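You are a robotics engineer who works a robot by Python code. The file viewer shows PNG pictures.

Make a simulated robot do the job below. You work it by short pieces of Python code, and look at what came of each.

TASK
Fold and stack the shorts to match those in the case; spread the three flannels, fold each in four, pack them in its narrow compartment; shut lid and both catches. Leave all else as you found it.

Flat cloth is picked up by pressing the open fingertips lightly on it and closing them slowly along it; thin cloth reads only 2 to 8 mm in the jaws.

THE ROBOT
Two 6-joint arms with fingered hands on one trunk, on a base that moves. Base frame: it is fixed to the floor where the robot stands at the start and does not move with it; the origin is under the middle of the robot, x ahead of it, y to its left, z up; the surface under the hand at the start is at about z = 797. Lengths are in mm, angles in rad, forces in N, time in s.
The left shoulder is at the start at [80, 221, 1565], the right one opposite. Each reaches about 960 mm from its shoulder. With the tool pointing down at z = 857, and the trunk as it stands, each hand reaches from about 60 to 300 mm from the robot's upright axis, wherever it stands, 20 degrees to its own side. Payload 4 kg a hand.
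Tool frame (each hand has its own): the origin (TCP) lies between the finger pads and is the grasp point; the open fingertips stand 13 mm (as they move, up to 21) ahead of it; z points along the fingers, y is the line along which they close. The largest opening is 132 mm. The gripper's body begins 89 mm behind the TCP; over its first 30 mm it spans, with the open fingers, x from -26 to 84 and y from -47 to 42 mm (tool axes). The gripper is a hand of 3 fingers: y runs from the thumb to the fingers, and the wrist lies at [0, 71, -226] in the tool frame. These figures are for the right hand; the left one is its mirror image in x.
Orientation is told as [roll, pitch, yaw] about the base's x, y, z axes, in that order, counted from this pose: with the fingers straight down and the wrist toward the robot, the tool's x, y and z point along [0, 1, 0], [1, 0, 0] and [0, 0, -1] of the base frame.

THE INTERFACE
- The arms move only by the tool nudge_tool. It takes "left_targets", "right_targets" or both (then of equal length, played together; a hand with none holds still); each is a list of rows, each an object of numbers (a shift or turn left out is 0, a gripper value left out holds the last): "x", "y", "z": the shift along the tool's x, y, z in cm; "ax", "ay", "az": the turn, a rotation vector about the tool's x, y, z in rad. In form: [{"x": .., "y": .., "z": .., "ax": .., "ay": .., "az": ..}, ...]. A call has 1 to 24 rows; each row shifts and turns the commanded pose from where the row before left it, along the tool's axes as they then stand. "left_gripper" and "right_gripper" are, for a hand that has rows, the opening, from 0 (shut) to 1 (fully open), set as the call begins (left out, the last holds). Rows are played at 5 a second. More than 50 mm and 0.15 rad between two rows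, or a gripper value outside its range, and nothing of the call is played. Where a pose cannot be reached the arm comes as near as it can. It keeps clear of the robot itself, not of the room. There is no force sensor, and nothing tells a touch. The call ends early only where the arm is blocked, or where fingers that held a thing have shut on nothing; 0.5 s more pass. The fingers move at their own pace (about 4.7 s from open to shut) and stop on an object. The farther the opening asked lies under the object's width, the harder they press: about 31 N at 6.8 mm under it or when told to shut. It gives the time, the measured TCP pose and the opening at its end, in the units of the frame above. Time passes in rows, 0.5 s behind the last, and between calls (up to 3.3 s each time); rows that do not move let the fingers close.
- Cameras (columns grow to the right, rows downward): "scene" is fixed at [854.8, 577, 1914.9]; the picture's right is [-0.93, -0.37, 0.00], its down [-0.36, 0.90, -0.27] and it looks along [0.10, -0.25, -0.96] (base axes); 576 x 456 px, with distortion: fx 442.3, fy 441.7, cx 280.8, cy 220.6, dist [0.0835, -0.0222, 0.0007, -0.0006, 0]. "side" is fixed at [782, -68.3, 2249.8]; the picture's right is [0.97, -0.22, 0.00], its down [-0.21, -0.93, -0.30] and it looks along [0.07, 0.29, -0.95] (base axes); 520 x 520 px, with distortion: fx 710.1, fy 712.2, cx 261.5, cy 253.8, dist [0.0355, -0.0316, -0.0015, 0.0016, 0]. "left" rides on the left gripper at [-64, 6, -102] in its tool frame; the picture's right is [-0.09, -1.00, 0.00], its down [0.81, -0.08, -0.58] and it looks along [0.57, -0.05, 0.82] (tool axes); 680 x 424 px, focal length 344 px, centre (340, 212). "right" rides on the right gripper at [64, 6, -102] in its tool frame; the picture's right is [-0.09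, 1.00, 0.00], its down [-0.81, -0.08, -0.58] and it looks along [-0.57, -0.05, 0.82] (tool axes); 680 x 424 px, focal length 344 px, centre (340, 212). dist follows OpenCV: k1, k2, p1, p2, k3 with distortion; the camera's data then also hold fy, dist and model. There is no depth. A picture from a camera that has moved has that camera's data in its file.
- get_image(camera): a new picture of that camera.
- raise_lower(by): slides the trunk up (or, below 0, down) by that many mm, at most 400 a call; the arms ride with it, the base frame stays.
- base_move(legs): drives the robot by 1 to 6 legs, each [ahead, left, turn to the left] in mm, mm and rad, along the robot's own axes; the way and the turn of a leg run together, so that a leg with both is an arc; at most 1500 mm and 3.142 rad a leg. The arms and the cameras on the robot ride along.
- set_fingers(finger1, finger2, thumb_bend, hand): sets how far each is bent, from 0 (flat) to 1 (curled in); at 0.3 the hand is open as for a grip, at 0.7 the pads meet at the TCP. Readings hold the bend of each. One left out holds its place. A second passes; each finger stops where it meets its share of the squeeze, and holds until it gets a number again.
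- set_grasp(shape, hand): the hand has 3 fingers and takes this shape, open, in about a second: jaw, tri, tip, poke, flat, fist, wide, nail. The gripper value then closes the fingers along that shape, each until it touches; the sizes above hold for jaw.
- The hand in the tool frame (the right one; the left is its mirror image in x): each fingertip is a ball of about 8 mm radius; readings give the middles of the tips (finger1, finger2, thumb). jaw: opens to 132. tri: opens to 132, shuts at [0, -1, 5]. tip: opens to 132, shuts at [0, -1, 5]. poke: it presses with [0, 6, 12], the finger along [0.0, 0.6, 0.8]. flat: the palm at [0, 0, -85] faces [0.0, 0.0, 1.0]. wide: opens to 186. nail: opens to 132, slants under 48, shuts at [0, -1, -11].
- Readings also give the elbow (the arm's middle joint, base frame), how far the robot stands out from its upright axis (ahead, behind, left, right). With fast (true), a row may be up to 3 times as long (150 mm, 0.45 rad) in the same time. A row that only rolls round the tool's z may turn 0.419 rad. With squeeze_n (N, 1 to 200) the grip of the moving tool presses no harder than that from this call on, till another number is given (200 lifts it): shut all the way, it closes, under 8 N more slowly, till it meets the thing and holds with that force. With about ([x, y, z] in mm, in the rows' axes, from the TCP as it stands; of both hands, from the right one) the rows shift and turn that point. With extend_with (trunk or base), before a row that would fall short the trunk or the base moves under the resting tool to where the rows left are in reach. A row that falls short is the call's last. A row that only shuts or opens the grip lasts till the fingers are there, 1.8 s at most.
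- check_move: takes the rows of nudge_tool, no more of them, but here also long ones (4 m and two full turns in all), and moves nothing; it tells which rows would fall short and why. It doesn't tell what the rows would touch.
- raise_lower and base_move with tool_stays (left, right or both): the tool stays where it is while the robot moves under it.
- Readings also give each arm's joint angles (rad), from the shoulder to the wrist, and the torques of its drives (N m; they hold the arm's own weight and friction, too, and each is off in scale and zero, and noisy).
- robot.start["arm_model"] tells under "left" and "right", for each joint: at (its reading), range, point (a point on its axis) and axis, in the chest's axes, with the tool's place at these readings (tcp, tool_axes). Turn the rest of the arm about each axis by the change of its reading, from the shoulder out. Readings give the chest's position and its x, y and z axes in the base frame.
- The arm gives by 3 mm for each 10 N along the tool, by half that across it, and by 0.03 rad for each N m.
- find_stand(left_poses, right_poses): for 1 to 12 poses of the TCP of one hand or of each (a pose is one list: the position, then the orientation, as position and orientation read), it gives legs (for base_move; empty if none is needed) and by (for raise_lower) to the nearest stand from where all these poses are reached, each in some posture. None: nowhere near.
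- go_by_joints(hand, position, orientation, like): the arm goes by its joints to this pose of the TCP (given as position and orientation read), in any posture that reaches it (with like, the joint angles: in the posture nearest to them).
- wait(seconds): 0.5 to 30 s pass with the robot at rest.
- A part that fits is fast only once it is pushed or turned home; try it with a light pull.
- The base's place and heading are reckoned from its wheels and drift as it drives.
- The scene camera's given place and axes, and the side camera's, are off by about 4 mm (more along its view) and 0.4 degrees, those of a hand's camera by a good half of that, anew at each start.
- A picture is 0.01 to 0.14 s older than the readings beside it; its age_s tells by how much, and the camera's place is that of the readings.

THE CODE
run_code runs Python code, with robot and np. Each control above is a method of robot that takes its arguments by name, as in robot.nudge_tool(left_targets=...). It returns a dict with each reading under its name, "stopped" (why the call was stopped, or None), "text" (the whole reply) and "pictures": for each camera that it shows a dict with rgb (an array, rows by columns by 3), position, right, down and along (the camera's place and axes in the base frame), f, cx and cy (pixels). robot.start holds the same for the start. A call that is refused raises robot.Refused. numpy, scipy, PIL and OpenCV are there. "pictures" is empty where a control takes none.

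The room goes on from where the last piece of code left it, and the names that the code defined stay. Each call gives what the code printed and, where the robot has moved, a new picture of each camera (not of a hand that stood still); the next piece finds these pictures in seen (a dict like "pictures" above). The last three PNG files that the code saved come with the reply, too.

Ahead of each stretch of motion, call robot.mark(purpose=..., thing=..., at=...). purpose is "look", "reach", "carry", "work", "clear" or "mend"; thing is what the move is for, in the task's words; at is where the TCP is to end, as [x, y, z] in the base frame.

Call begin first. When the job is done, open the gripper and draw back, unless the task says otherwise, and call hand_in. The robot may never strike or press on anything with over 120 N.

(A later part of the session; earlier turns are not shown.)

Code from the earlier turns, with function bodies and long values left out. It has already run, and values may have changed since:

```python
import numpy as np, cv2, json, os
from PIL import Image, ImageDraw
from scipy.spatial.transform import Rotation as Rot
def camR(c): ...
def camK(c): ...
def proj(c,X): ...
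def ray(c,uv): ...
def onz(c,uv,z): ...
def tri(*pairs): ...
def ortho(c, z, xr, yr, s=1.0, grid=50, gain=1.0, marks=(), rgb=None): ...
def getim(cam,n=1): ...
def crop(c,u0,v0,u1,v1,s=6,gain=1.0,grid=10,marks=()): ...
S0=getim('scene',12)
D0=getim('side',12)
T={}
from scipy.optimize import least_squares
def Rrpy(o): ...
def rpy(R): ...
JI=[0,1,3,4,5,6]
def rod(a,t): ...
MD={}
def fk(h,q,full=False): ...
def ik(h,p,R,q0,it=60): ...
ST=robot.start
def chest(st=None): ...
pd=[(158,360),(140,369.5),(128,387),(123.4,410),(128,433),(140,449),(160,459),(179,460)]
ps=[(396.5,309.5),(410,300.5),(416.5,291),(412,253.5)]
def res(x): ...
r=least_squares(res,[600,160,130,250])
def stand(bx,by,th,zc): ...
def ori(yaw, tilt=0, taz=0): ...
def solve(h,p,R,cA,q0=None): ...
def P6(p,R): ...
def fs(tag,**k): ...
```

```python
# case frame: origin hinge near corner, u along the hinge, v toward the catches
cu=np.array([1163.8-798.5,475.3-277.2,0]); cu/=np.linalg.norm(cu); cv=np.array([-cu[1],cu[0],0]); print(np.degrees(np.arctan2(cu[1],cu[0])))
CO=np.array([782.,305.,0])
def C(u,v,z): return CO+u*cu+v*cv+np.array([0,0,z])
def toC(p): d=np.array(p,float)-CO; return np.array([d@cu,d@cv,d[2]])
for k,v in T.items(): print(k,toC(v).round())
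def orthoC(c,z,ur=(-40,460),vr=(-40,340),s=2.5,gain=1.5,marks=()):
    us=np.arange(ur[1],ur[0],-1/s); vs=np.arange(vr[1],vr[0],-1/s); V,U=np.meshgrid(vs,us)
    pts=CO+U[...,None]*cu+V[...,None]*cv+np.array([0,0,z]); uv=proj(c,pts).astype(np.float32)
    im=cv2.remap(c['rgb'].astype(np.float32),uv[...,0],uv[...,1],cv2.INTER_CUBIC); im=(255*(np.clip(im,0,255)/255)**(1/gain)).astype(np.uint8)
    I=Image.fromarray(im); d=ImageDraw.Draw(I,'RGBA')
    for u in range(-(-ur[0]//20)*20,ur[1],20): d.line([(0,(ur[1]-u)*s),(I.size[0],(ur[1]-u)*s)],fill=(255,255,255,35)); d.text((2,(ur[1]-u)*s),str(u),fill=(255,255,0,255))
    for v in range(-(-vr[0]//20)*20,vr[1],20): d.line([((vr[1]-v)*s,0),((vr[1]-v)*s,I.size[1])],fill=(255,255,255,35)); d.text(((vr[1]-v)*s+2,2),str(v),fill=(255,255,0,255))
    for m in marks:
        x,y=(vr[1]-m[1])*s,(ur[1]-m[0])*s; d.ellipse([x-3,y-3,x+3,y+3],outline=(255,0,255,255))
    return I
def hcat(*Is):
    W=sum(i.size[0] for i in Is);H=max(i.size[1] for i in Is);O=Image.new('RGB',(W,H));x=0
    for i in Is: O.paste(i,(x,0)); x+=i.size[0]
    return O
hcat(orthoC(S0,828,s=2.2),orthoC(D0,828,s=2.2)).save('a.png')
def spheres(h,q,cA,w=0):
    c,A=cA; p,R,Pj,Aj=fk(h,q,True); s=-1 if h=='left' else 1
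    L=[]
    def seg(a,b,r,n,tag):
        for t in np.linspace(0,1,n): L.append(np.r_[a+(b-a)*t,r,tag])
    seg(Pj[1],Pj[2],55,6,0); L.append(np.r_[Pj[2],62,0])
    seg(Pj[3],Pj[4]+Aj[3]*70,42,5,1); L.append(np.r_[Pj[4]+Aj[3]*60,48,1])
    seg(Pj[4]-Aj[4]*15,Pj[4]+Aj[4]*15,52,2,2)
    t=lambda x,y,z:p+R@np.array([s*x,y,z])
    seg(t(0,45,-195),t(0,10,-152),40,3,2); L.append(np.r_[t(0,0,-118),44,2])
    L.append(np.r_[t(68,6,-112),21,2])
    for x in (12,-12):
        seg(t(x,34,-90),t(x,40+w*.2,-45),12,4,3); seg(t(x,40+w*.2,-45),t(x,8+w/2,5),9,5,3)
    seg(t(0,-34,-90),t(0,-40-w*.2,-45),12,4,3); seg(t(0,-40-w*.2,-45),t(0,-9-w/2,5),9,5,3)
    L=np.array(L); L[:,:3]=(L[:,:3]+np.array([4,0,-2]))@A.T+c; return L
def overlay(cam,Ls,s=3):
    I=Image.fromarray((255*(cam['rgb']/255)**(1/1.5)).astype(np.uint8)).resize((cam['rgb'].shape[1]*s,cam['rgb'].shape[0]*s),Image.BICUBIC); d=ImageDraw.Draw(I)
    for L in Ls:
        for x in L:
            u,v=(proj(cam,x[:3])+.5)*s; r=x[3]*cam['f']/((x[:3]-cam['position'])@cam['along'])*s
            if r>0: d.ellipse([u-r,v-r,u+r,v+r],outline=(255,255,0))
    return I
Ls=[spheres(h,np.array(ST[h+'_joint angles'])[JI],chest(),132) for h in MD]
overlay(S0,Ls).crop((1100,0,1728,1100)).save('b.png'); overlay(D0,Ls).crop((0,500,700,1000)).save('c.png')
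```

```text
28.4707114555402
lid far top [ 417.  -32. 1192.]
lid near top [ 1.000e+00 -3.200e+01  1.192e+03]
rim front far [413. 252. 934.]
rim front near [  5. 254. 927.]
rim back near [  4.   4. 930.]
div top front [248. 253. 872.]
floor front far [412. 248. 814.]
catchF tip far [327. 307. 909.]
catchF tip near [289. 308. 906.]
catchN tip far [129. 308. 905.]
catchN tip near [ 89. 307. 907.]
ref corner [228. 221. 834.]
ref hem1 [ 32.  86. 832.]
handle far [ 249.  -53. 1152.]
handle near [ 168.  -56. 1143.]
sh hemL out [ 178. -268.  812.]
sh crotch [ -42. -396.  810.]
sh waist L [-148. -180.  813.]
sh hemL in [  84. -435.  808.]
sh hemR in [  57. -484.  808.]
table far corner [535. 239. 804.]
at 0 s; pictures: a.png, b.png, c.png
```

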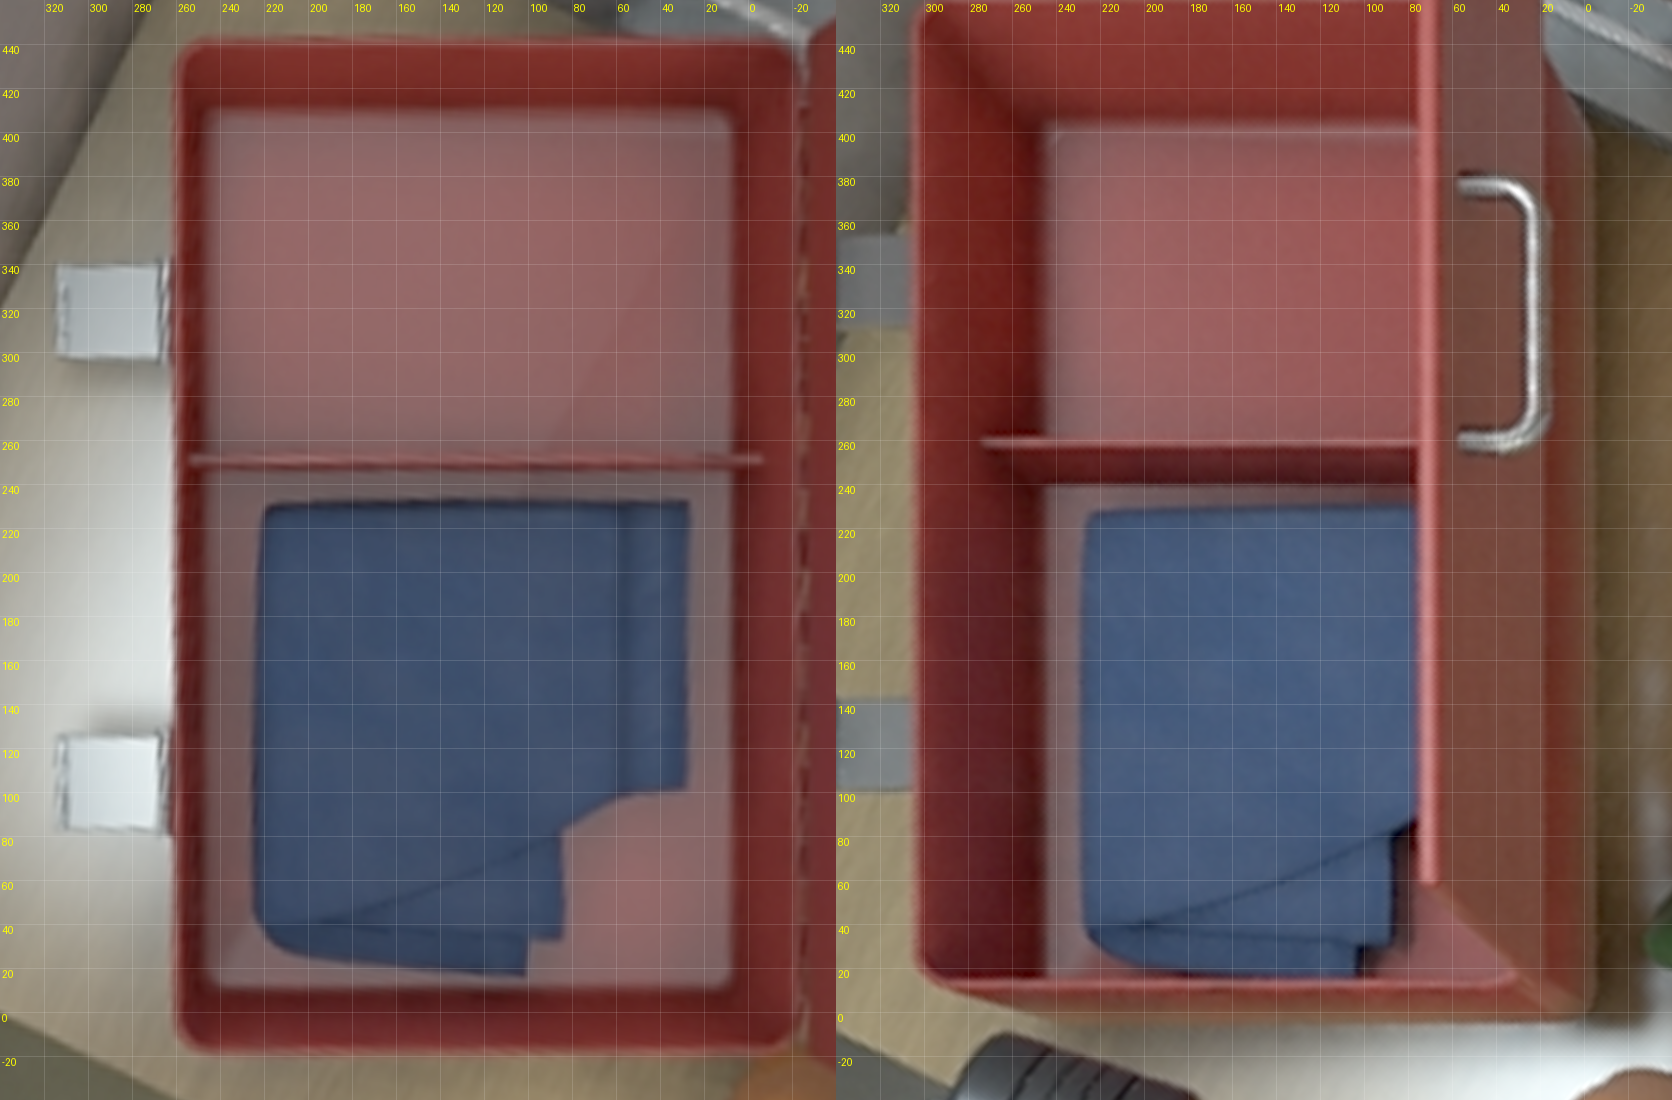

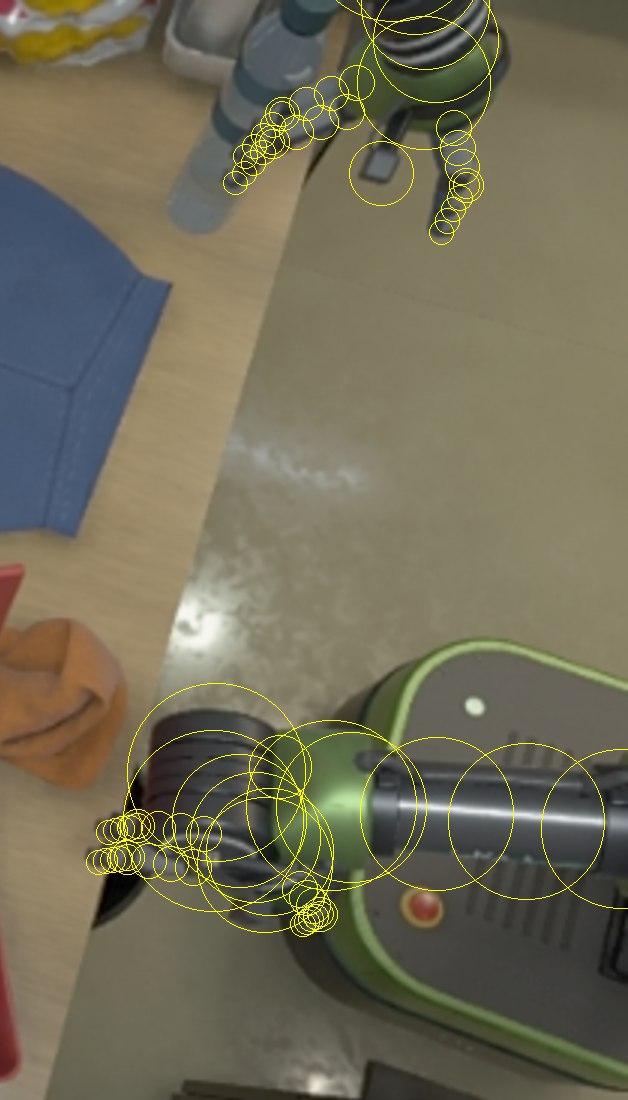

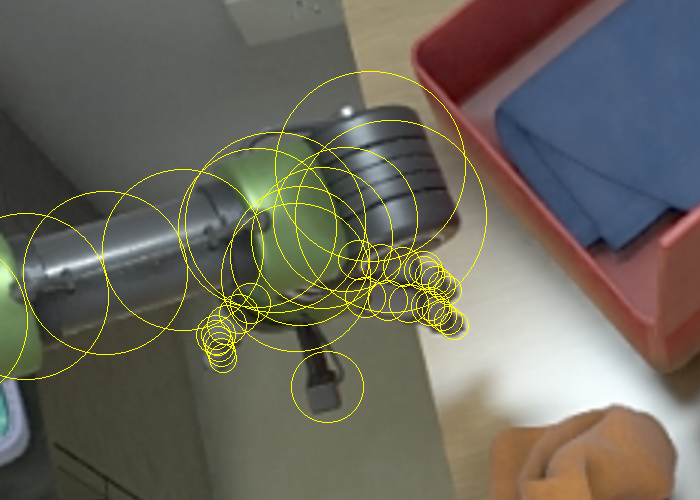

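```python
def spheres(h,q,cA,w=0):
    c,A=cA; p,R,Pj,Aj=fk(h,q,True); s=-1 if h=='left' else 1
    L=[]
    def seg(a,b,r,n,tag):
        for t in np.linspace(0,1,n): L.append(np.r_[a+(b-a)*t,r,tag])
    seg(Pj[1],Pj[2],52,6,0); L.append(np.r_[Pj[2],60,0])
    seg(Pj[3],Pj[4]+Aj[3]*70,36,6,1); L.append(np.r_[Pj[4]+Aj[3]*60,43,1])
    seg(Pj[4]-Aj[4]*14,Pj[4]+Aj[4]*14,44,2,2)
    t=lambda x,y,z:p+R@np.array([s*x,y,z])
    seg(t(0,45,-195),t(0,10,-152),39,3,2); L.append(np.r_[t(0,0,-120),42,2])
    L.append(np.r_[t(69,6,-110),18,2])
    for x in (12,-12):
        seg(t(x,34,-90),t(x,38+w*.22,-45),12,4,3); seg(t(x,38+w*.22,-45),t(x,8+w/2,5),9,5,3)
    seg(t(0,-34,-90),t(0,-38-w*.22,-45),12,4,3); seg(t(0,-38-w*.22,-45),t(0,-9-w/2,5),9,5,3)
    L=np.array(L); L[:,:3]=(L[:,:3]+np.array([4,0,-2]))@A.T+c; return L
def sdbox(P,lo,hi):
    lo=np.array(lo,float);hi=np.array(hi,float); d=np.maximum(lo-P,P-hi); return np.linalg.norm(np.maximum(d,0),axis=1)+np.minimum(d.max(1),0)
def sdcyl(P,xy,r,z1):
    d=np.c_[np.linalg.norm(P[:,:2]-xy,axis=1)-r,P[:,2]-z1]; return np.linalg.norm(np.maximum(d,0),axis=1)+np.minimum(d.max(1),0)
LID=dict(ang=97.0); HEAPS={'o':(715,228),'g':(885,230),'p':(1072,245)}
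def envd(L):
    P=L[:,:3]; r=L[:,3]; Q=np.c_[(P-CO)@cu,(P-CO)@cv,P[:,2]]; o={}
    o['table']=np.where(L[:,4]==3,999,sdbox(P,[615,-540,760],[1300,770,797])-r)
    o['wall_hinge']=sdbox(Q,[0,0,797],[418,7,924])-r; o['wall_front']=sdbox(Q,[0,250,797],[418,258,924])-r
    o['wall_near']=sdbox(Q,[0,0,797],[8,258,924])-r; o['wall_far']=sdbox(Q,[411,0,797],[418,258,924])-r; o['div']=sdbox(Q,[245,0,797],[251,258,868])-r
    a=np.radians(LID['ang']); Q2=np.c_[Q[:,0],Q[:,1]*np.cos(a)+(Q[:,2]-926)*np.sin(a),-Q[:,1]*np.sin(a)+(Q[:,2]-926)*np.cos(a)]
    o['lid']=sdbox(Q2,[0,0,-3],[418,265,5])-r; o['handle']=sdbox(Q2,[160,215,0],[258,232,36])-r
    o['bottle']=sdcyl(P,[733,-288],32,1062)-r; o['tube']=sdcyl(P,[720,-440],50,1010)-r
    o['bag']=sdbox(P,[830,-530,797],[1120,-355,1030])-r
    o['back']=1185-0.035*(P[:,1]-300)+np.where(P[:,1]>560,-40,15)-P[:,0]-r; o['leftwall']=755+0.03*(P[:,0]-600)-P[:,1]-r
    o['part']=sdbox(P,[600,-700,0],[1400,-528,2500])-r; o['cab']=sdbox(P,[-300,360,0],[380,760,900])-r
    for k,v in HEAPS.items(): o['heap'+k]=sdcyl(P,v,65,860)-r
    m={k:float(v.min()) for k,v in o.items()}; k=min(m,key=m.get); return m[k],k
def pair(L1,L2): return float((np.linalg.norm(L1[:,None,:3]-L2[None,:,:3],axis=2)-L1[:,None,3]-L2[None,:,3]).min())
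import itertools,time
def foldpts(x,r,n=4):
    return [[x,-62+r*np.cos(a),810+0.7*r*np.sin(a)] for a in np.linspace(0,np.pi,n)]
def cands(h,pts,cA,tilts,yaws=(90,-90)):
    out=[]
    for yaw in yaws:
        for tl in tilts:
            q=None;Ls=[];m=9
            for p in pts:
                q,e,mm=solve(h,p,ori(yaw,tl),cA,q); m=min(m,mm)
                if e>1e-3 or mm<0.04: break
                Ls.append(spheres(h,q,cA,20))
            else:
                ed=min(envd(L) for L in Ls)
                if ed[0]>8: out.append((yaw,tl,Ls,ed,m))
    return out
t0=time.time(); RES=[]
for sd in [(160,0,-30),(160,0,-15),(225,-150,-15),(225,-150,-30),(300,-225,-30),(300,-225,-15),(300,-225,15),(300,-225,35),(375,-300,-15),(375,-300,-35)]:
  for zc in (1450,1350,1250):
    cA=stand(sd[0],sd[1],np.radians(sd[2]),zc)
    for far,near in (('left','right'),('right','left')):
        F=cands(far,foldpts(1030,180),cA,(0,10,20))
        if not F: continue
        N=cands(near,foldpts(765,105),cA,(0,15,30))
        for f in F:
            for n in N:
                RES.append((round(min(pair(a,b) for a,b in zip(f[2],n[2]))),sd,zc,far,f[:2],n[:2],f[3],n[3]))
RES.sort(key=lambda r:-r[0]); print(time.time()-t0)
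for r in RES[:30]: print(r)
```

```text
18.112720012664795
(-5, (300, -225, -15), 1450, 'left', (90, 20), (-90, 30), (19.35010867002154, 'heapp'), (8.271906085233297, 'bottle'))
at 0 s; pictures: none, as the robot has not moved
```

```python
def rollm(deg): return rod(np.array([1.,0,0]),np.radians(deg))   # + : tips lead toward +y
def cands(h,pts,cA,opts,minenv=5):
    out=[]
    for o in opts:
        yaw,tl,r0,r1=o; q=None;Ls=[];m=9
        for p,t in zip(pts,np.linspace(0,1,len(pts))):
            q,e,mm=solve(h,p,rollm(r0+(r1-r0)*t)@ori(yaw,tl),cA,q); m=min(m,mm)
            if e>1e-3 or mm<0.04: break
            Ls.append(spheres(h,q,cA,20))
        else:
            ed=min(envd(L) for L in Ls)
            if ed[0]>minenv: out.append((o,Ls,(round(ed[0]),ed[1]),m))
    return out
t0=time.time(); RES=[]
for sd in [(160,0,-30),(225,-150,-20),(225,-150,-45),(300,-225,-45),(300,-225,-20),(375,-300,-15),(375,-300,-40),(375,-300,-65)]:
  for zc in (1500,1400,1300):
    cA=stand(sd[0],sd[1],np.radians(sd[2]),zc)
    F=cands('left',foldpts(1025,175),cA,[(y,t,0,r) for y in (90,120,-90) for t in (0,12,22) for r in (0,-20)],-5)
    if not F: continue
    N=cands('right',foldpts(765,100),cA,[(y,t,0,r) for y in (-90,-130,90) for t in (0,15,30) for r in (0,20)],-5)
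    print(sd,zc,len(F),len(N))
    for f in F:
        for n in N:
            RES.append(([round(pair(a,b)) for a,b in zip(f[1],n[1])],sd,zc,f[0],n[0],f[2],n[2]))
RES.sort(key=lambda r:-min(r[0])); print(time.time()-t0)
for r in RES[:30]: print(r)
```

```text
(160, 0, -30) 1300 4 4
(225, -150, -20) 1400 7 2
(225, -150, -20) 1300 14 4
(225, -150, -45) 1500 3 0
(225, -150, -45) 1400 14 0
(225, -150, -45) 1300 11 3
(300, -225, -45) 1500 10 0
(300, -225, -45) 1400 13 0
(300, -225, -45) 1300 7 1
(300, -225, -20) 1500 8 0
(300, -225, -20) 1400 16 1
(300, -225, -20) 1300 10 1
(375, -300, -15) 1500 12 0
(375, -300, -15) 1400 13 2
(375, -300, -15) 1300 7 1
(375, -300, -40) 1500 13 0
(375, -300, -40) 1400 9 0
(375, -300, -40) 1300 5 1
(375, -300, -65) 1500 1 0
25.95043182373047
([70, 72, 73, 90], (160, 0, -30), 1300, (90, 22, 0, -20), (-130, 15, 0, 0), (27, 'heapp'), (0, 'bottle'))
([66, 76, 83, 109], (160, 0, -30), 1300, (90, 22, 0, -20), (-130, 30, 0, 0), (27, 'heapp'), (21, 'bottle'))
([65, 67, 71, 93], (160, 0, -30), 1300, (120, 12, 0, -20), (-130, 15, 0, 0), (35, 'heapp'), (0, 'bottle'))
([63, 72, 81, 115], (160, 0, -30), 1300, (120, 12, 0, -20), (-130, 30, 0, 0), (35, 'heapp'), (21, 'bottle'))
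([62, 63, 64, 74], (160, 0, -30), 1300, (120, 22, 0, -20), (-130, 30, 0, 0), (39, 'heapp'), (21, 'bottle'))
([61, 61, 55, 56], (160, 0, -30), 1300, (120, 22, 0, -20), (-130, 15, 0, 0), (39, 'heapp'), (0, 'bottle'))
([62, 51, 47, 69], (160, 0, -30), 1300, (120, 22, 0, 0), (-130, 30, 0, 0), (39, 'heapp'), (21, 'bottle'))
([56, 41, 59, 83], (225, -150, -20), 1400, (90, 22, 0, -20), (-90, 30, 0, 0), (27, 'heapp'), (5, 'bottle'))
([51, 37, 58, 83], (225, -150, -20), 1400, (120, 12, 0, -20), (-90, 30, 0, 0), (35, 'heapp'), (5, 'bottle'))
([61, 48, 36, 41], (160, 0, -30), 1300, (120, 22, 0, 0), (-130, 15, 0, 0), (39, 'heapp'), (0, 'bottle'))
([35, 36, 45, 54], (225, -150, -20), 1400, (120, 22, 0, -20), (-90, 30, 0, 0), (39, 'heapp'), (5, 'bottle'))
([56, 32, 42, 53], (225, -150, -20), 1400, (90, 22, 0, 0), (-90, 30, 0, 0), (27, 'heapp'), (5, 'bottle'))
([51, 28, 37, 52], (225, -150, -20), 1400, (120, 12, 0, 0), (-90, 30, 0, 0), (35, 'heapp'), (5, 'bottle'))
([35, 27, 49, 65], (225, -150, -20), 1400, (90, 22, 0, -20), (-130, 15, 0, 0), (27, 'heapp'), (12, 'bottle'))
([35, 26, 27, 31], (225, -150, -20), 1400, (120, 22, 0, 0), (-90, 30, 0, 0), (39, 'heapp'), (5, 'bottle'))
([30, 23, 46, 62], (225, -150, -20), 1400, (120, 12, 0, -20), (-130, 15, 0, 0), (35, 'heapp'), (12, 'bottle'))
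([34, 20, 45, 106], (225, -150, -20), 1300, (90, 0, 0, -20), (-90, 30, 0, 0), (19, 'heapp'), (5, 'bottle'))
([35, 19, 23, 30], (225, -150, -20), 1400, (90, 22, 0, 0), (-130, 15, 0, 0), (27, 'heapp'), (12, 'bottle'))
([18, 32, 36, 44], (225, -150, -20), 1400, (120, 22, 0, -20), (-130, 15, 0, 0), (39, 'heapp'), (12, 'bottle'))
([30, 15, 18, 28], (225, -150, -20), 1400, (120, 12, 0, 0), (-130, 15, 0, 0), (35, 'heapp'), (12, 'bottle'))
([15, 15, 33, 49], (225, -150, -20), 1300, (90, 22, 0, -20), (-90, 30, 0, 0), (27, 'heapp'), (5, 'bottle'))
([14, 18, 17, 21], (225, -150, -20), 1300, (120, 22, 0, -20), (-130, 15, 0, 0), (39, 'heapp'), (12, 'bottle'))
([13, 15, 20, 31], (225, -150, -20), 1300, (120, 22, 0, -20), (-90, 30, 0, 0), (39, 'heapp'), (5, 'bottle'))
([11, 10, 31, 47], (225, -150, -20), 1300, (120, 12, 0, -20), (-90, 30, 0, 0), (35, 'heapp'), (5, 'bottle'))
([18, 18, 14, 8], (225, -150, -20), 1400, (120, 22, 0, 0), (-130, 15, 0, 0), (39, 'heapp'), (12, 'bottle'))
([15, 6, 15, 25], (225, -150, -20), 1300, (90, 22, 0, 0), (-90, 30, 0, 0), (27, 'heapp'), (5, 'bottle'))
([15, 5, 41, 84], (225, -150, -20), 1300, (90, 0, 0, -20), (-130, 15, 0, 0), (19, 'heapp'), (12, 'bottle'))
([5, 7, 36, 68], (225, -150, -20), 1300, (90, 12, 0, -20), (-90, 30, 0, 0), (23, 'heapp'), (5, 'bottle'))
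([3, 12, 4, 11], (225, -150, -20), 1300, (90, 22, 0, 0), (-130, 15, 0, 0), (27, 'heapp'), (12, 'bottle'))
([3, 25, 27, 38], (225, -150, -20), 1300, (90, 22, 0, -20), (-130, 15, 0, 0), (27, 'heapp'), (12, 'bottle'))
at 0 s; pictures: none, as the robot has not moved
```

```python
from scipy.interpolate import PchipInterpolator, CubicSpline
CMD={}; LOG=[]
def meas(h,st=None):
    st=st or ST; return np.array(st[h+'_position'],float),Rrpy(st[h+'_orientation'])
def upd(r):
    global ST
    ST=dict(ST); ST.update({k:v for k,v in r.items() if k!='pictures'}); LOG.append({k:v for k,v in r.items() if k not in('pictures','text')})
def sync(*hs):
    for h in hs or ('left','right'): CMD[h]=meas(h)
def show(*hs):
    for h in hs or ('left','right'):
        p,R=meas(h); cp,cR=CMD[h]
        print(h,p,'err',(p-cp).round(1),np.round(Rot.from_matrix(R@cR.T).as_rotvec(),3),'w',ST[h+'_width'],'tips',ST[h+'_fingertips'],'q',ST[h+'_joint angles'],'tq',ST[h+'_joint torques'])
    print('t',ST['time_s'],'stopped',ST['stopped'],'chest',ST['chest position'],'base',ST['robot x, y, heading'])
def path(h,wps,n=None,v=35,w=0.12,ease=True,start=None,ts=None):
    p0,R0=start or CMD[h]
    Ps=np.array([p0]+[np.array(x[0],float) for x in wps]); Rs=[R0]
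    for x in wps: Rs.append(Rs[-1] if x[1] is None else x[1])
    rv=[Rot.from_matrix(Rs[i+1]@Rs[i].T).as_rotvec() for i in range(len(wps))]
    d=np.array([max(np.linalg.norm(Ps[i+1]-Ps[i])/v,np.linalg.norm(rv[i])/w,1e-3) for i in range(len(wps))])
    s=np.r_[0,np.cumsum(d)]; tot=s[-1]
    if ts is not None: s=np.r_[0,ts].astype(float)
    s=s/s[-1]
    if n is None: n=int(np.ceil(tot))+(2 if ease else 0)
    sp=np.ones(n)
    if ease and n>=5: sp[0]=.4;sp[1]=.8;sp[-1]=.35;sp[-2]=.7
    t=np.cumsum(sp)/sp.sum(); f=PchipInterpolator(s,Ps); out=[]
    for x in t:
        i=min(np.searchsorted(s,x,'right')-1,len(wps)-1); a=(x-s[i])/(s[i+1]-s[i])
        out.append((f(x),Rot.from_rotvec(rv[i]*a).as_matrix()@Rs[i]))
    return out
def rows(h,poses,start=None):
    p,R=start or CMD[h]; out=[]
    for p2,R2 in poses:
        d=R.T@(np.array(p2)-p)/10; a=Rot.from_matrix(R.T@R2).as_rotvec()
        out.append(dict(x=float(d[0]),y=float(d[1]),z=float(d[2]),ax=float(a[0]),ay=float(a[1]),az=float(a[2]))); p,R=np.array(p2,float),R2
    return out
def qof(h): return np.array(ST[h+'_joint angles'])[JI]
def sim(L=None,R=None,cA=None,q0=None,w=(30,30),verbose=True,start=None):
    cA=cA or chest(); PL={'left':L,'right':R}; n=max(len(x) for x in PL.values() if x); q={h:(q0[h] if q0 else qof(h)) for h in PL}
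    rep={h:dict(err=0,marg=9,env=(999,''),dq=0,step=0,rot=0,sing=9) for h in PL}; pm=(999,0)
    for i in range(n):
        Sx={}
        for j,h in enumerate(PL):
            if PL[h]:
                k=min(i,len(PL[h])-1); p,Rm=PL[h][k]; qq,e,m=solve(h,p,Rm,cA,q[h]); r=rep[h]
                if e>1e-3 and r['err']<=1e-3: r['first_bad']=i
                r['err']=max(r['err'],e); r['marg']=min(r['marg'],m); r['dq']=max(r['dq'],np.abs(qq-q[h]).max()); r['sing']=min(r['sing'],abs(qq[4])); q[h]=qq
                pp=PL[h][k-1] if k>0 else (start[h] if start else CMD[h]); r['step']=max(r['step'],np.linalg.norm(p-pp[0])); r['rot']=max(r['rot'],Rot.from_matrix(Rm@pp[1].T).magnitude())
            Sx[h]=spheres(h,q[h],cA,w[j])
            if PL[h]:
                e=envd(Sx[h]); rep[h]['env']=min(rep[h]['env'],(round(e[0]),e[1],i))
        pm=min(pm,(round(pair(Sx['left'],Sx['right'])),i))
    if verbose:
        for h in PL:
            if PL[h]: print(h,'n',len(PL[h]),{k:(round(float(v),3) if not isinstance(v,tuple) else v) for k,v in rep[h].items()},'q',q[h].round(2))
        print('arm gap',pm)
    return q,rep,pm
def play(L=None,R=None,lg=None,rg=None,**kw):
    n=max(len(x) for x in (L,R) if x); PL={'left':L,'right':R}
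    for h in PL:
        if PL[h]: PL[h]=list(PL[h])+[PL[h][-1]]*(n-len(PL[h]))
    k=int(np.ceil(n/24)); cuts=np.linspace(0,n,k+1).round().astype(int)
    for a,b in zip(cuts[:-1],cuts[1:]):
        args=dict(kw)
        for h,g in (('left',lg),('right',rg)):
            if PL[h]:
                args[h+'_targets']=rows(h,PL[h][a:b])
                if g is not None and a==0: args[h+'_gripper']=float(np.clip(g/132,0,1))
        r=robot.nudge_tool(**args); upd(r)
        for h in PL:
            if PL[h]: CMD[h]=(np.array(PL[h][b-1][0],float),PL[h][b-1][1])
        if r['stopped']:
            print('STOPPED',r['text']); return r
    return r
def chk(L=None,R=None):
    n=max(len(x) for x in (L,R) if x); a={}
    for h,x in (('left',L),('right',R)):
        if x:
            x=list(x)+[x[-1]]*(n-len(x)); idx=np.unique(np.linspace(0,n-1,min(n,24)).round().astype(int)); a[h+'_targets']=rows(h,[x[i] for i in idx])
    print(robot.check_move(**a)['text'])
def mark(purpose,thing,at): robot.mark(purpose=purpose,thing=thing,at=[float(x) for x in at])
sync()
# grasp poses at the planned stand
cA=stand(152,-27,-0.49,1290)
for yaw,tl in ((90,10),(90,15),(100,10),(100,15),(110,10)):
    q,e,m=solve('left',[1020,135,812],ori(yaw,tl),cA); print('L pick',yaw,tl,round(e,4),round(m,2),envd(spheres('left',q,cA,50)))
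for yaw,tl,rl in ((90,20,-10),(100,15,-15),(110,15,-10),(90,25,0),(110,20,0)):
    q,e,m=solve('left',[1018,-230,825],rollm(rl)@ori(yaw,tl),cA); print('L end',yaw,tl,rl,round(e,4),round(m,2),envd(spheres('left',q,cA,50)))
for yaw,tl in ((-70,10),(-80,10),(-90,5),(-90,10),(-100,5),(-80,15)):
    q,e,m=solve('right',[772,65,812],ori(yaw,tl,10),cA); print('R pick',yaw,tl,round(e,4),round(m,2),envd(spheres('right',q,cA,50)))
for yaw,tl,rl in ((-110,15,-10),(-110,25,-10),(-120,20,-10),(-120,25,0),(-100,25,-15)):
    q,e,m=solve('right',[770,-162,825],rollm(rl)@ori(yaw,tl),cA); print('R end',yaw,tl,rl,round(e,4),round(m,2),envd(spheres('right',q,cA,50)))
L=path('left',[([600,335,1050],ori(60,5,28)),([625,315,1185],ori(128,13,28))],n=20)
R=path('right',[([600,-60,1130],ori(-25,8,30)),([470,90,1185],ori(-60,12,38))],n=20)
sim(L,R,w=(100,100)); chk(L,R)
```

```text
L pick 90 10 0.0002 0.5 (0.637469839811871, 'heapp')
L pick 90 15 0.0001 0.51 (3.2002828023159537, 'heapp')
L pick 100 10 0.0 0.58 (5.204050359074799, 'heapp')
L pick 100 15 0.0 0.6 (7.9304188698041, 'heapp')
L pick 110 10 0.0 0.66 (11.51413944876927, 'heapp')
L end 90 20 -10 0.0 0.51 (72.08166665475136, 'bag')
L end 100 15 -15 0.0001 0.46 (78.21194818692413, 'bag')
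L end 110 15 -10 0.0002 0.55 (75.95270601437323, 'bag')
L end 90 25 0 0.0 0.59 (63.9952555220425, 'bag')
L end 110 20 0 0.0 0.61 (66.94911942500414, 'bag')
R pick -70 10 0.0244 0.0 (53.24328583862274, 'heapo')
R pick -80 10 0.0 0.37 (46.067779018240344, 'heapo')
R pick -90 5 0.0109 0.0 (66.95623986150943, 'heapg')
R pick -90 10 0.0 0.56 (48.427912413043714, 'heapo')
R pick -100 5 0.0003 0.45 (53.827194516179134, 'heapo')
R pick -80 15 0.0 0.64 (45.50062667662989, 'heapo')
R end -110 15 -10 0.0002 0.68 (18.61472946123706, 'bottle')
R end -110 25 -10 0.0001 0.8 (29.367528988524597, 'bottle')
R end -120 20 -10 0.0 0.84 (34.6495611315153, 'bottle')
R end -120 25 0 0.0 0.93 (1.5682008804290035, 'bottle')
R end -100 25 -15 0.0 0.68 (41.92939001913885, 'bottle')
left n 20 {'err': 0.227, 'marg': 0.0, 'env': (73, 'wall_near', 3), 'dq': 0.151, 'step': 14.939, 'rot': 0.123, 'sing': 1.672, 'first_bad': 2.0} q [ 0.27  0.38  1.83  0.59 -1.67  2.11]
right n 20 {'err': 0.465, 'marg': 0.0, 'env': (101, 'bottle', 0), 'dq': 0.214, 'step': 19.562, 'rot': 0.064, 'sing': 1.916, 'first_bad': 0.0} q [-0.52  0.32  1.93  0.78 -1.92  1.9 ]
arm gap (133, 19)
left hand would fall short: row 3, 4, 5, 6, 7, 8, 9, 10, 11, 12, 13, 14, 15, 16, 17, 18, 19, 20 (row 3: joint 5 at its end (1 is at the shoulder); short by 11.0 mm and 0.087 rad; another posture of the arm reaches the last pose; with extend_with the robot looks for a place from which the rows are in reach)
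right hand would fall short: row 1, 2, 3, 4, 5, 6, 7, 8, 9, 10, 11, 12, 13, 14, 15, 16, 17, 18, 19, 20 (row 1: joint 5 at its end (1 is at the shoulder); short by 6.0 mm and 0.017 rad; another posture of the arm reaches the last pose; with extend_with the robot looks for a place from which the rows are in reach)
left fingertips at the last pose, as now bent (base frame): [[587.0, 380.0, 1182.0], [569.0, 365.0, 1177.0], [669.0, 255.0, 1186.0]]
right fingertips at the last pose, as now bent (base frame): [[514.0, 32.0, 1182.0], [493.0, 20.0, 1177.0], [428.0, 154.0, 1185.0]]
at 0 s; pictures: scene, side
```

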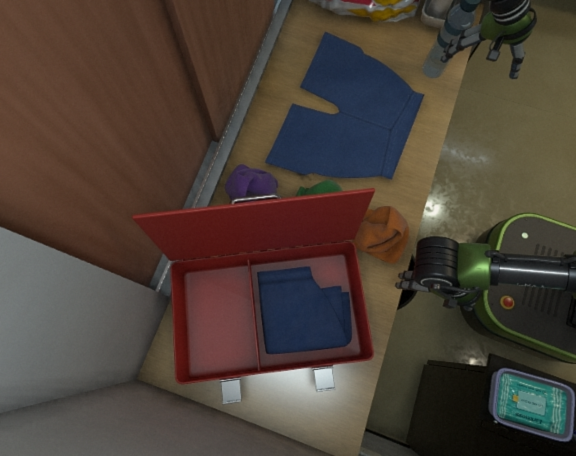

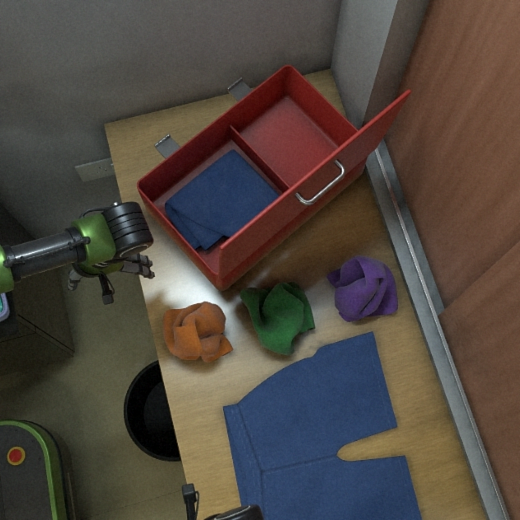

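```python
def fkw(h,q,cA=None):
    c,A=cA or chest(); p,R=fk(h,q); return A@(p+np.array([4,0,-2]))+c, A@R
def jpath(h,wps,n=None,v=38,w=0.12,cA=None,q0=None,start=None,dqm=0.16):
    cA=cA or chest(); q=qof(h) if q0 is None else q0; p0,R0=start or CMD[h]; Q=[q]
    for p,R in wps:
        # walk there in small steps, fall back on a direct solve
        qq,e,m=solve(h,p,R,cA,Q[-1])
        if e>1e-3 or qq[4]>0: qq,e,m=solve(h,p,R,cA)
        if e>1e-3: print('jpath: unreachable',h,p,e)
        Q.append(qq)
    Q=np.array(Q); s=np.r_[0,np.cumsum(np.linalg.norm(np.diff(Q,axis=0)*[2,2,2,1,1,1],axis=1)+1e-4)]; s/=s[-1]
    f=PchipInterpolator(s,Q); tt=np.linspace(0,1,121); F=[fkw(h,f(t),cA) for t in tt]
    d=[max(np.linalg.norm(F[i+1][0]-F[i][0])/v,Rot.from_matrix(F[i+1][1]@F[i][1].T).magnitude()/w,np.abs(f(tt[i+1])-f(tt[i])).max()/dqm) for i in range(120)]
    cs=np.r_[0,np.cumsum(d)]
    if n is None: n=int(np.ceil(cs[-1]))+2
    sp=np.ones(n)
    if n>=5: sp[0]=.4;sp[1]=.8;sp[-1]=.35;sp[-2]=.7
    ts=np.interp(np.cumsum(sp)/sp.sum()*cs[-1],cs,tt); dp=p0-F[0][0]; dr=Rot.from_matrix(R0@F[0][1].T).as_rotvec(); out=[]
    for t in ts:
        p,R=fkw(h,f(t),cA); out.append((p+dp*(1-t),Rot.from_rotvec(dr*(1-t)).as_matrix()@R))
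    out[-1]=(np.array(wps[-1][0],float),wps[-1][1]); return out
L=jpath('left',[([665,330,1185],ori(135,12,28))],n=23)
R=jpath('right',[([540,60,1185],ori(-62,14,38))],n=23)
sim(L,R,w=(100,100)); chk(L,R)
print([p.round().tolist() for p,_ in R[::3]]); print([p.round().tolist() for p,_ in L[::3]])
q,_,_=sim(L,R,verbose=False)
for t in np.linspace(0,1,6):
    cA=stand(152*t,-27*t*t,-0.49*t,1565); print(t,[envd(spheres(h,q[h],cA,50)) for h in q])
for z in (1450,1350,1290):
    cA=stand(152,-27,-0.49,z); print(z,[(envd(spheres(h,q[h],cA,50)),fkw(h,q[h],cA)[0].round()) for h in q])
```

```text
left n 23 {'err': 0.0, 'marg': 0.121, 'env': (45, 'wall_near', 3), 'dq': 0.122, 'step': 20.048, 'rot': 0.121, 'sing': 1.572} q [ 0.27  0.47  1.69  0.56 -1.57  2.18]
right n 23 {'err': 0.0, 'marg': 0.013, 'env': (99, 'bottle', 0), 'dq': 0.083, 'step': 19.816, 'rot': 0.063, 'sing': 1.9} q [-0.39  0.41  1.78  0.81 -1.9   1.78]
arm gap (186, 22)
every row is in reach
left fingertips at the last pose, as now bent (base frame): [[619.0, 390.0, 1180.0], [603.0, 374.0, 1175.0], [715.0, 276.0, 1188.0]]
right fingertips at the last pose, as now bent (base frame): [[582.0, 0.0, 1182.0], [561.0, -11.0, 1176.0], [501.0, 125.0, 1186.0]]
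[[672.0, -135.0, 1049.0], [688.0, -110.0, 1054.0], [695.0, -81.0, 1066.0], [690.0, -49.0, 1083.0], [670.0, -17.0, 1105.0], [636.0, 14.0, 1131.0], [590.0, 40.0, 1158.0], [546.0, 58.0, 1182.0]]
[[589.0, 356.0, 929.0], [629.0, 375.0, 950.0], [661.0, 392.0, 983.0], [678.0, 403.0, 1020.0], [685.0, 404.0, 1058.0], [683.0, 393.0, 1098.0], [676.0, 368.0, 1138.0], [667.0, 335.0, 1179.0]]
0.0 [(97.46064652372085, 'lid'), (302.5200901193652, 'lid')]
0.2 [(54.11931133508335, 'lid'), (283.3322043277306, 'bottle')]
0.4 [(47.97909525304601, 'lid'), (226.2686334621939, 'bottle')]
0.6000000000000001 [(108.10862732553272, 'lid'), (175.1020366452933, 'bottle')]
0.8 [(188.89974213707407, 'lid'), (135.49664162630185, 'bottle')]
1.0 [(241.05227126272615, 'lid'), (115.77013999334527, 'bottle')]
1450 [((209.89238680556792, 'lid'), array([ 895.,  -50., 1070.])), ((26.37642238070211, 'bottle'), array([ 658., -230., 1070.]))]
1350 [((181.15520411937433, 'heapo'), array([895., -50., 970.])), ((22.672781519521536, 'bottle'), array([ 658., -230.,  970.]))]
1290 [((133.4730402332638, 'table'), array([895., -50., 910.])), ((8.258590023830706, 'bottle'), array([ 658., -230.,  910.]))]
at 0 s; pictures: scene, side
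```

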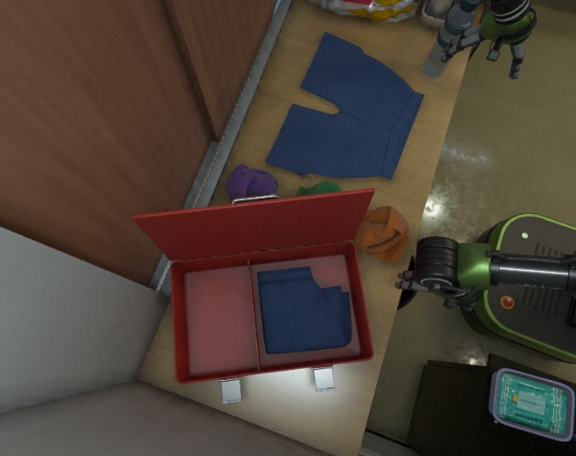

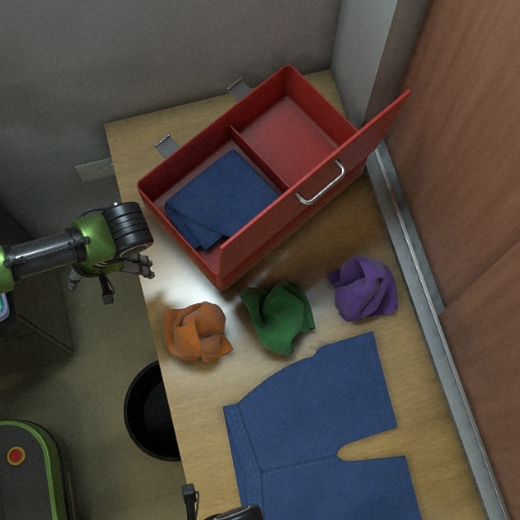

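```python
L=jpath('left',[([655,345,1185],ori(135,12,28))],n=22)
R=jpath('right',[([505,175,1195],ori(-64,14,40))],n=22)
q,rep,pm=sim(L,R,w=(100,100))
ok=True
for t in np.linspace(0,1,11):
    cA=stand(152*t,-27*t*t,-0.49*t,1565); e=[envd(spheres(h,q[h],cA,50)) for h in q]; ok&=min(e)[0]>35
cA=stand(152,-27,-0.49,1290); e=[envd(spheres(h,q[h],cA,50)) for h in q]; print(ok,e)
if ok and pm[0]>40 and all(r['err']<1e-3 for r in rep.values()):
    mark('reach','shorts',[1020,130,812])
    play(L,R,lg=50,rg=50); show()
```

```text
left n 22 {'err': 0.0, 'marg': 0.121, 'env': (45, 'wall_near', 3), 'dq': 0.128, 'step': 20.672, 'rot': 0.126, 'sing': 1.594} q [ 0.31  0.45  1.71  0.57 -1.59  2.16]
right n 22 {'err': 0.0, 'marg': 0.025, 'env': (101, 'bottle', 0), 'dq': 0.099, 'step': 23.461, 'rot': 0.074, 'sing': 1.734} q [-0.63  0.47  1.7   0.71 -1.73  1.94]
arm gap (81, 21)
True [(132.39936228933217, 'table'), (74.95948770268623, 'bottle')]
left [ 651.7  343.7 1187.1] err [-3.3 -1.3  2.1] [ 0.002  0.001 -0.001] w 50.0 tips [[-11.3, 33.5, 5.2], [12.1, 33.0, 5.1], [0.3, -34.2, 4.0]] q [0.304, 0.447, 0.0, 1.726, 0.571, -1.6, 2.168] tq [-0.47, 16.77, -0.97, 8.8, 0.59, 0.59, -0.04]
right [ 500.1  174.1 1197. ] err [-4.9 -0.9  2. ] [-0.001  0.001  0.   ] w 50.4 tips [[12.0, 32.3, 4.9], [-12.2, 33.0, 4.6], [0.2, -34.2, 3.7]] q [-0.628, 0.463, 0.0, 1.726, 0.714, -1.742, 1.948] tq [-0.6, 16.04, -0.13, 3.34, 0.16, 0.19, 0.14]
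t 5.8 stopped None chest [4.4, 1.9, 1564.9] base [-1.7, 2.5, 0.001]
at 6 s; pictures: scene, right, left, side
```

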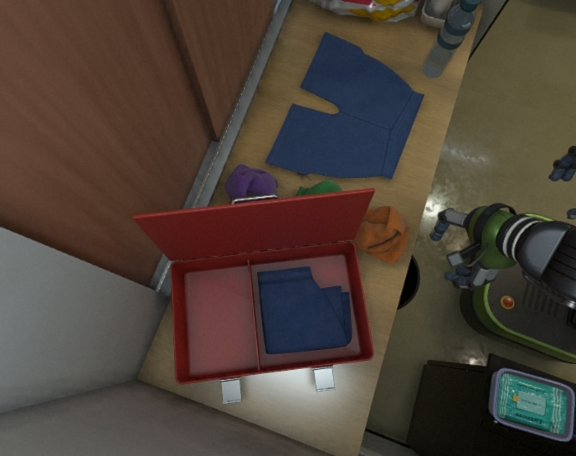

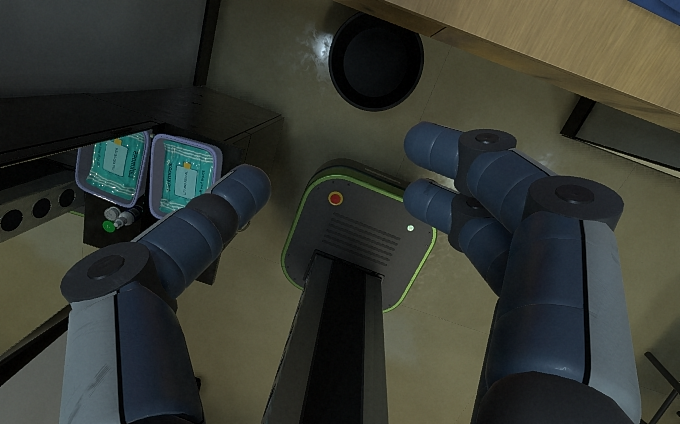

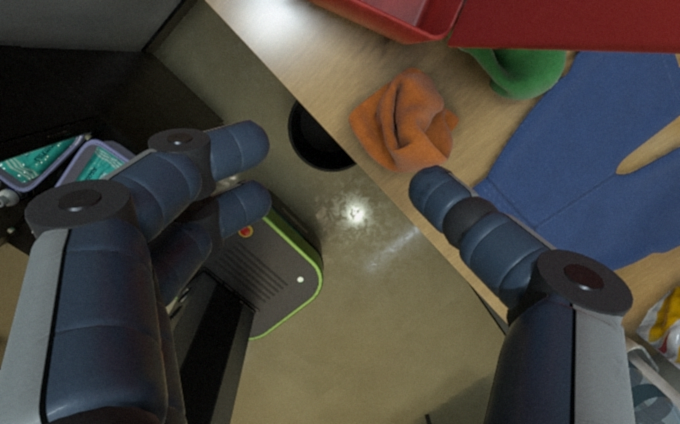

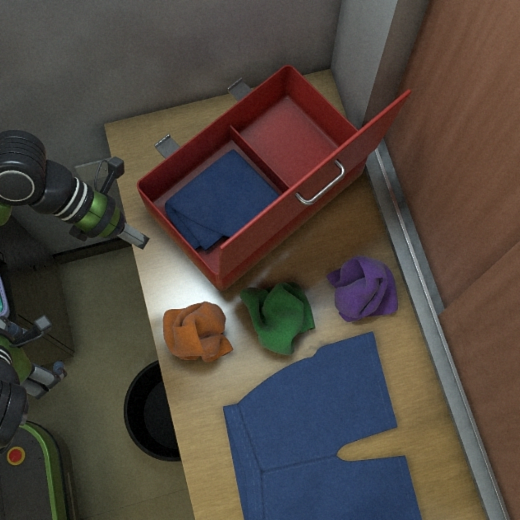

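```python
Rr=seen['right']
pr=[(329,60),(345,100),(380,111),(412,95),(424,62)]
def res(x):
    return [np.linalg.norm(onz(c,p,x[3])[:2]-x[:2])-x[2] for c,L in((D0,pd),(Rr,pr)) for p in L]
r=least_squares(res,[600,160,130,250]); print(r.x,np.round(r.fun,1))
I=ortho(Rr,250,(-400,800),(-700,800),.8,gain=2,grid=100); I.save('a.png')
ortho(Rr,0,(-400,800),(-700,800),.8,gain=2,grid=100).save('b.png')
```

```text
[575.61202773 172.64365889 147.24496075 146.93544972] [-1.1  2.8  0.4 -1.7  0.   0.8  0.2  0.6 -0.2 -0.5 -2.   2.7 -2. ]
at 6 s; pictures: a.png, b.png
```

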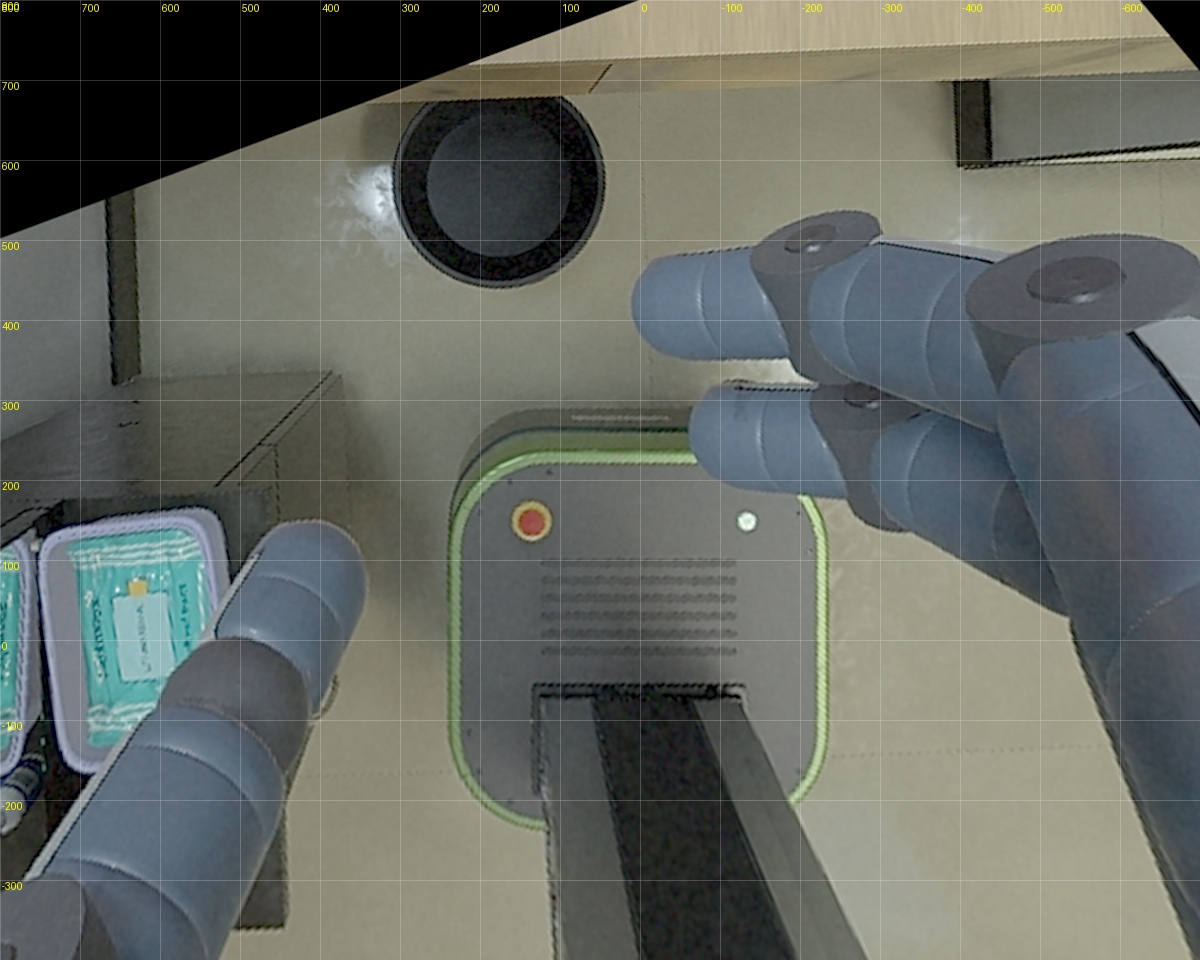

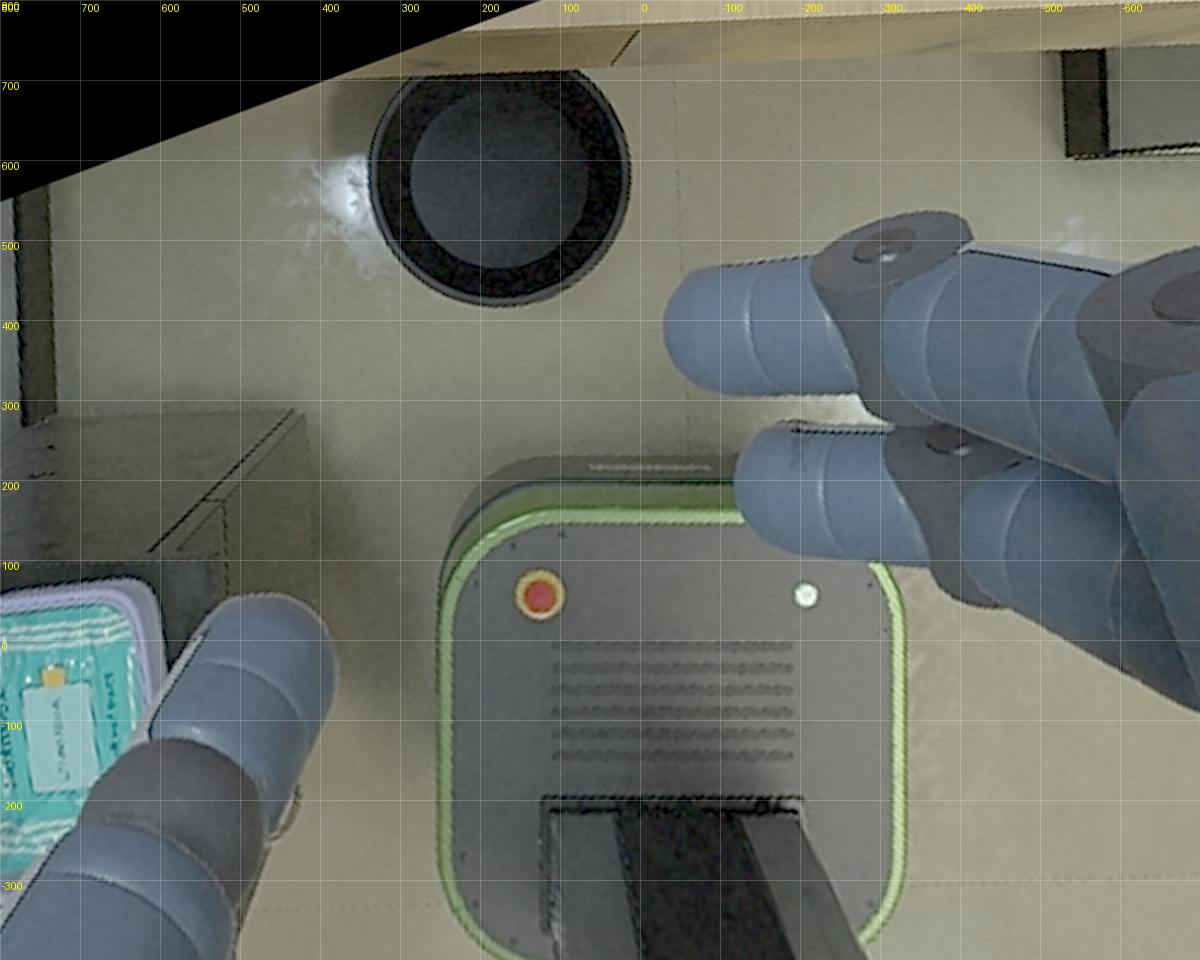

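```python
mark('reach','shorts',[1020,130,812])
r=robot.base_move(legs=[[167,13,-0.49]]); upd(r); sync(); show()
cA=chest(); cA=(cA[0]-[0,0,275],cA[1]); e=[envd(spheres(h,qof(h),cA,50)) for h in MD]; print(e)
if min(e)[0]>35 and not r['stopped']:
    r=robot.raise_lower(by=-275); upd(r); sync(); show()
```

```text
left [ 899.3  -27.6 1186.2] err [0. 0. 0.] [0. 0. 0.] w 50.0 tips [[-11.3, 33.5, 5.2], [12.1, 33.0, 5.1], [0.3, -34.2, 4.0]] q [0.302, 0.449, 0.0, 1.724, 0.569, -1.599, 2.166] tq [0.56, 16.63, -0.76, 8.65, 0.69, 0.56, -0.02]
right [ 686.  -106.9 1196.3] err [0. 0. 0.] [0. 0. 0.] w 50.4 tips [[12.0, 32.3, 4.9], [-12.2, 33.0, 4.6], [0.2, -34.2, 3.7]] q [-0.627, 0.463, 0.0, 1.726, 0.714, -1.742, 1.948] tq [-0.88, 16.04, 0.76, 2.29, 0.25, 0.26, 0.22]
t 8.2 stopped None chest [167.5, -26.5, 1564.9] base [159.4, -23.4, -0.486]
[(128.42777664639343, 'table'), (76.05840619372576, 'bottle')]
left [897.5 -26.5 912.7] err [0. 0. 0.] [0. 0. 0.] w 50.0 tips [[-11.3, 33.5, 5.2], [12.1, 33.0, 5.1], [0.3, -34.2, 4.0]] q [0.302, 0.449, 0.0, 1.723, 0.569, -1.597, 2.166] tq [-0.12, 16.71, -0.9, 8.47, 0.62, 0.73, -0.12]
right [ 683.9 -106.2  923. ] err [0. 0. 0.] [0. 0. 0.] w 50.4 tips [[12.0, 32.3, 4.9], [-12.2, 33.0, 4.6], [0.2, -34.2, 3.7]] q [-0.625, 0.463, 0.0, 1.726, 0.716, -1.744, 1.946] tq [-0.41, 16.48, 0.2, 2.51, 0.15, 0.52, -0.02]
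t 12.1 stopped None chest [164.7, -25.0, 1290.6] base [159.4, -23.3, -0.486]
at 12 s; pictures: scene, right, left, side
```

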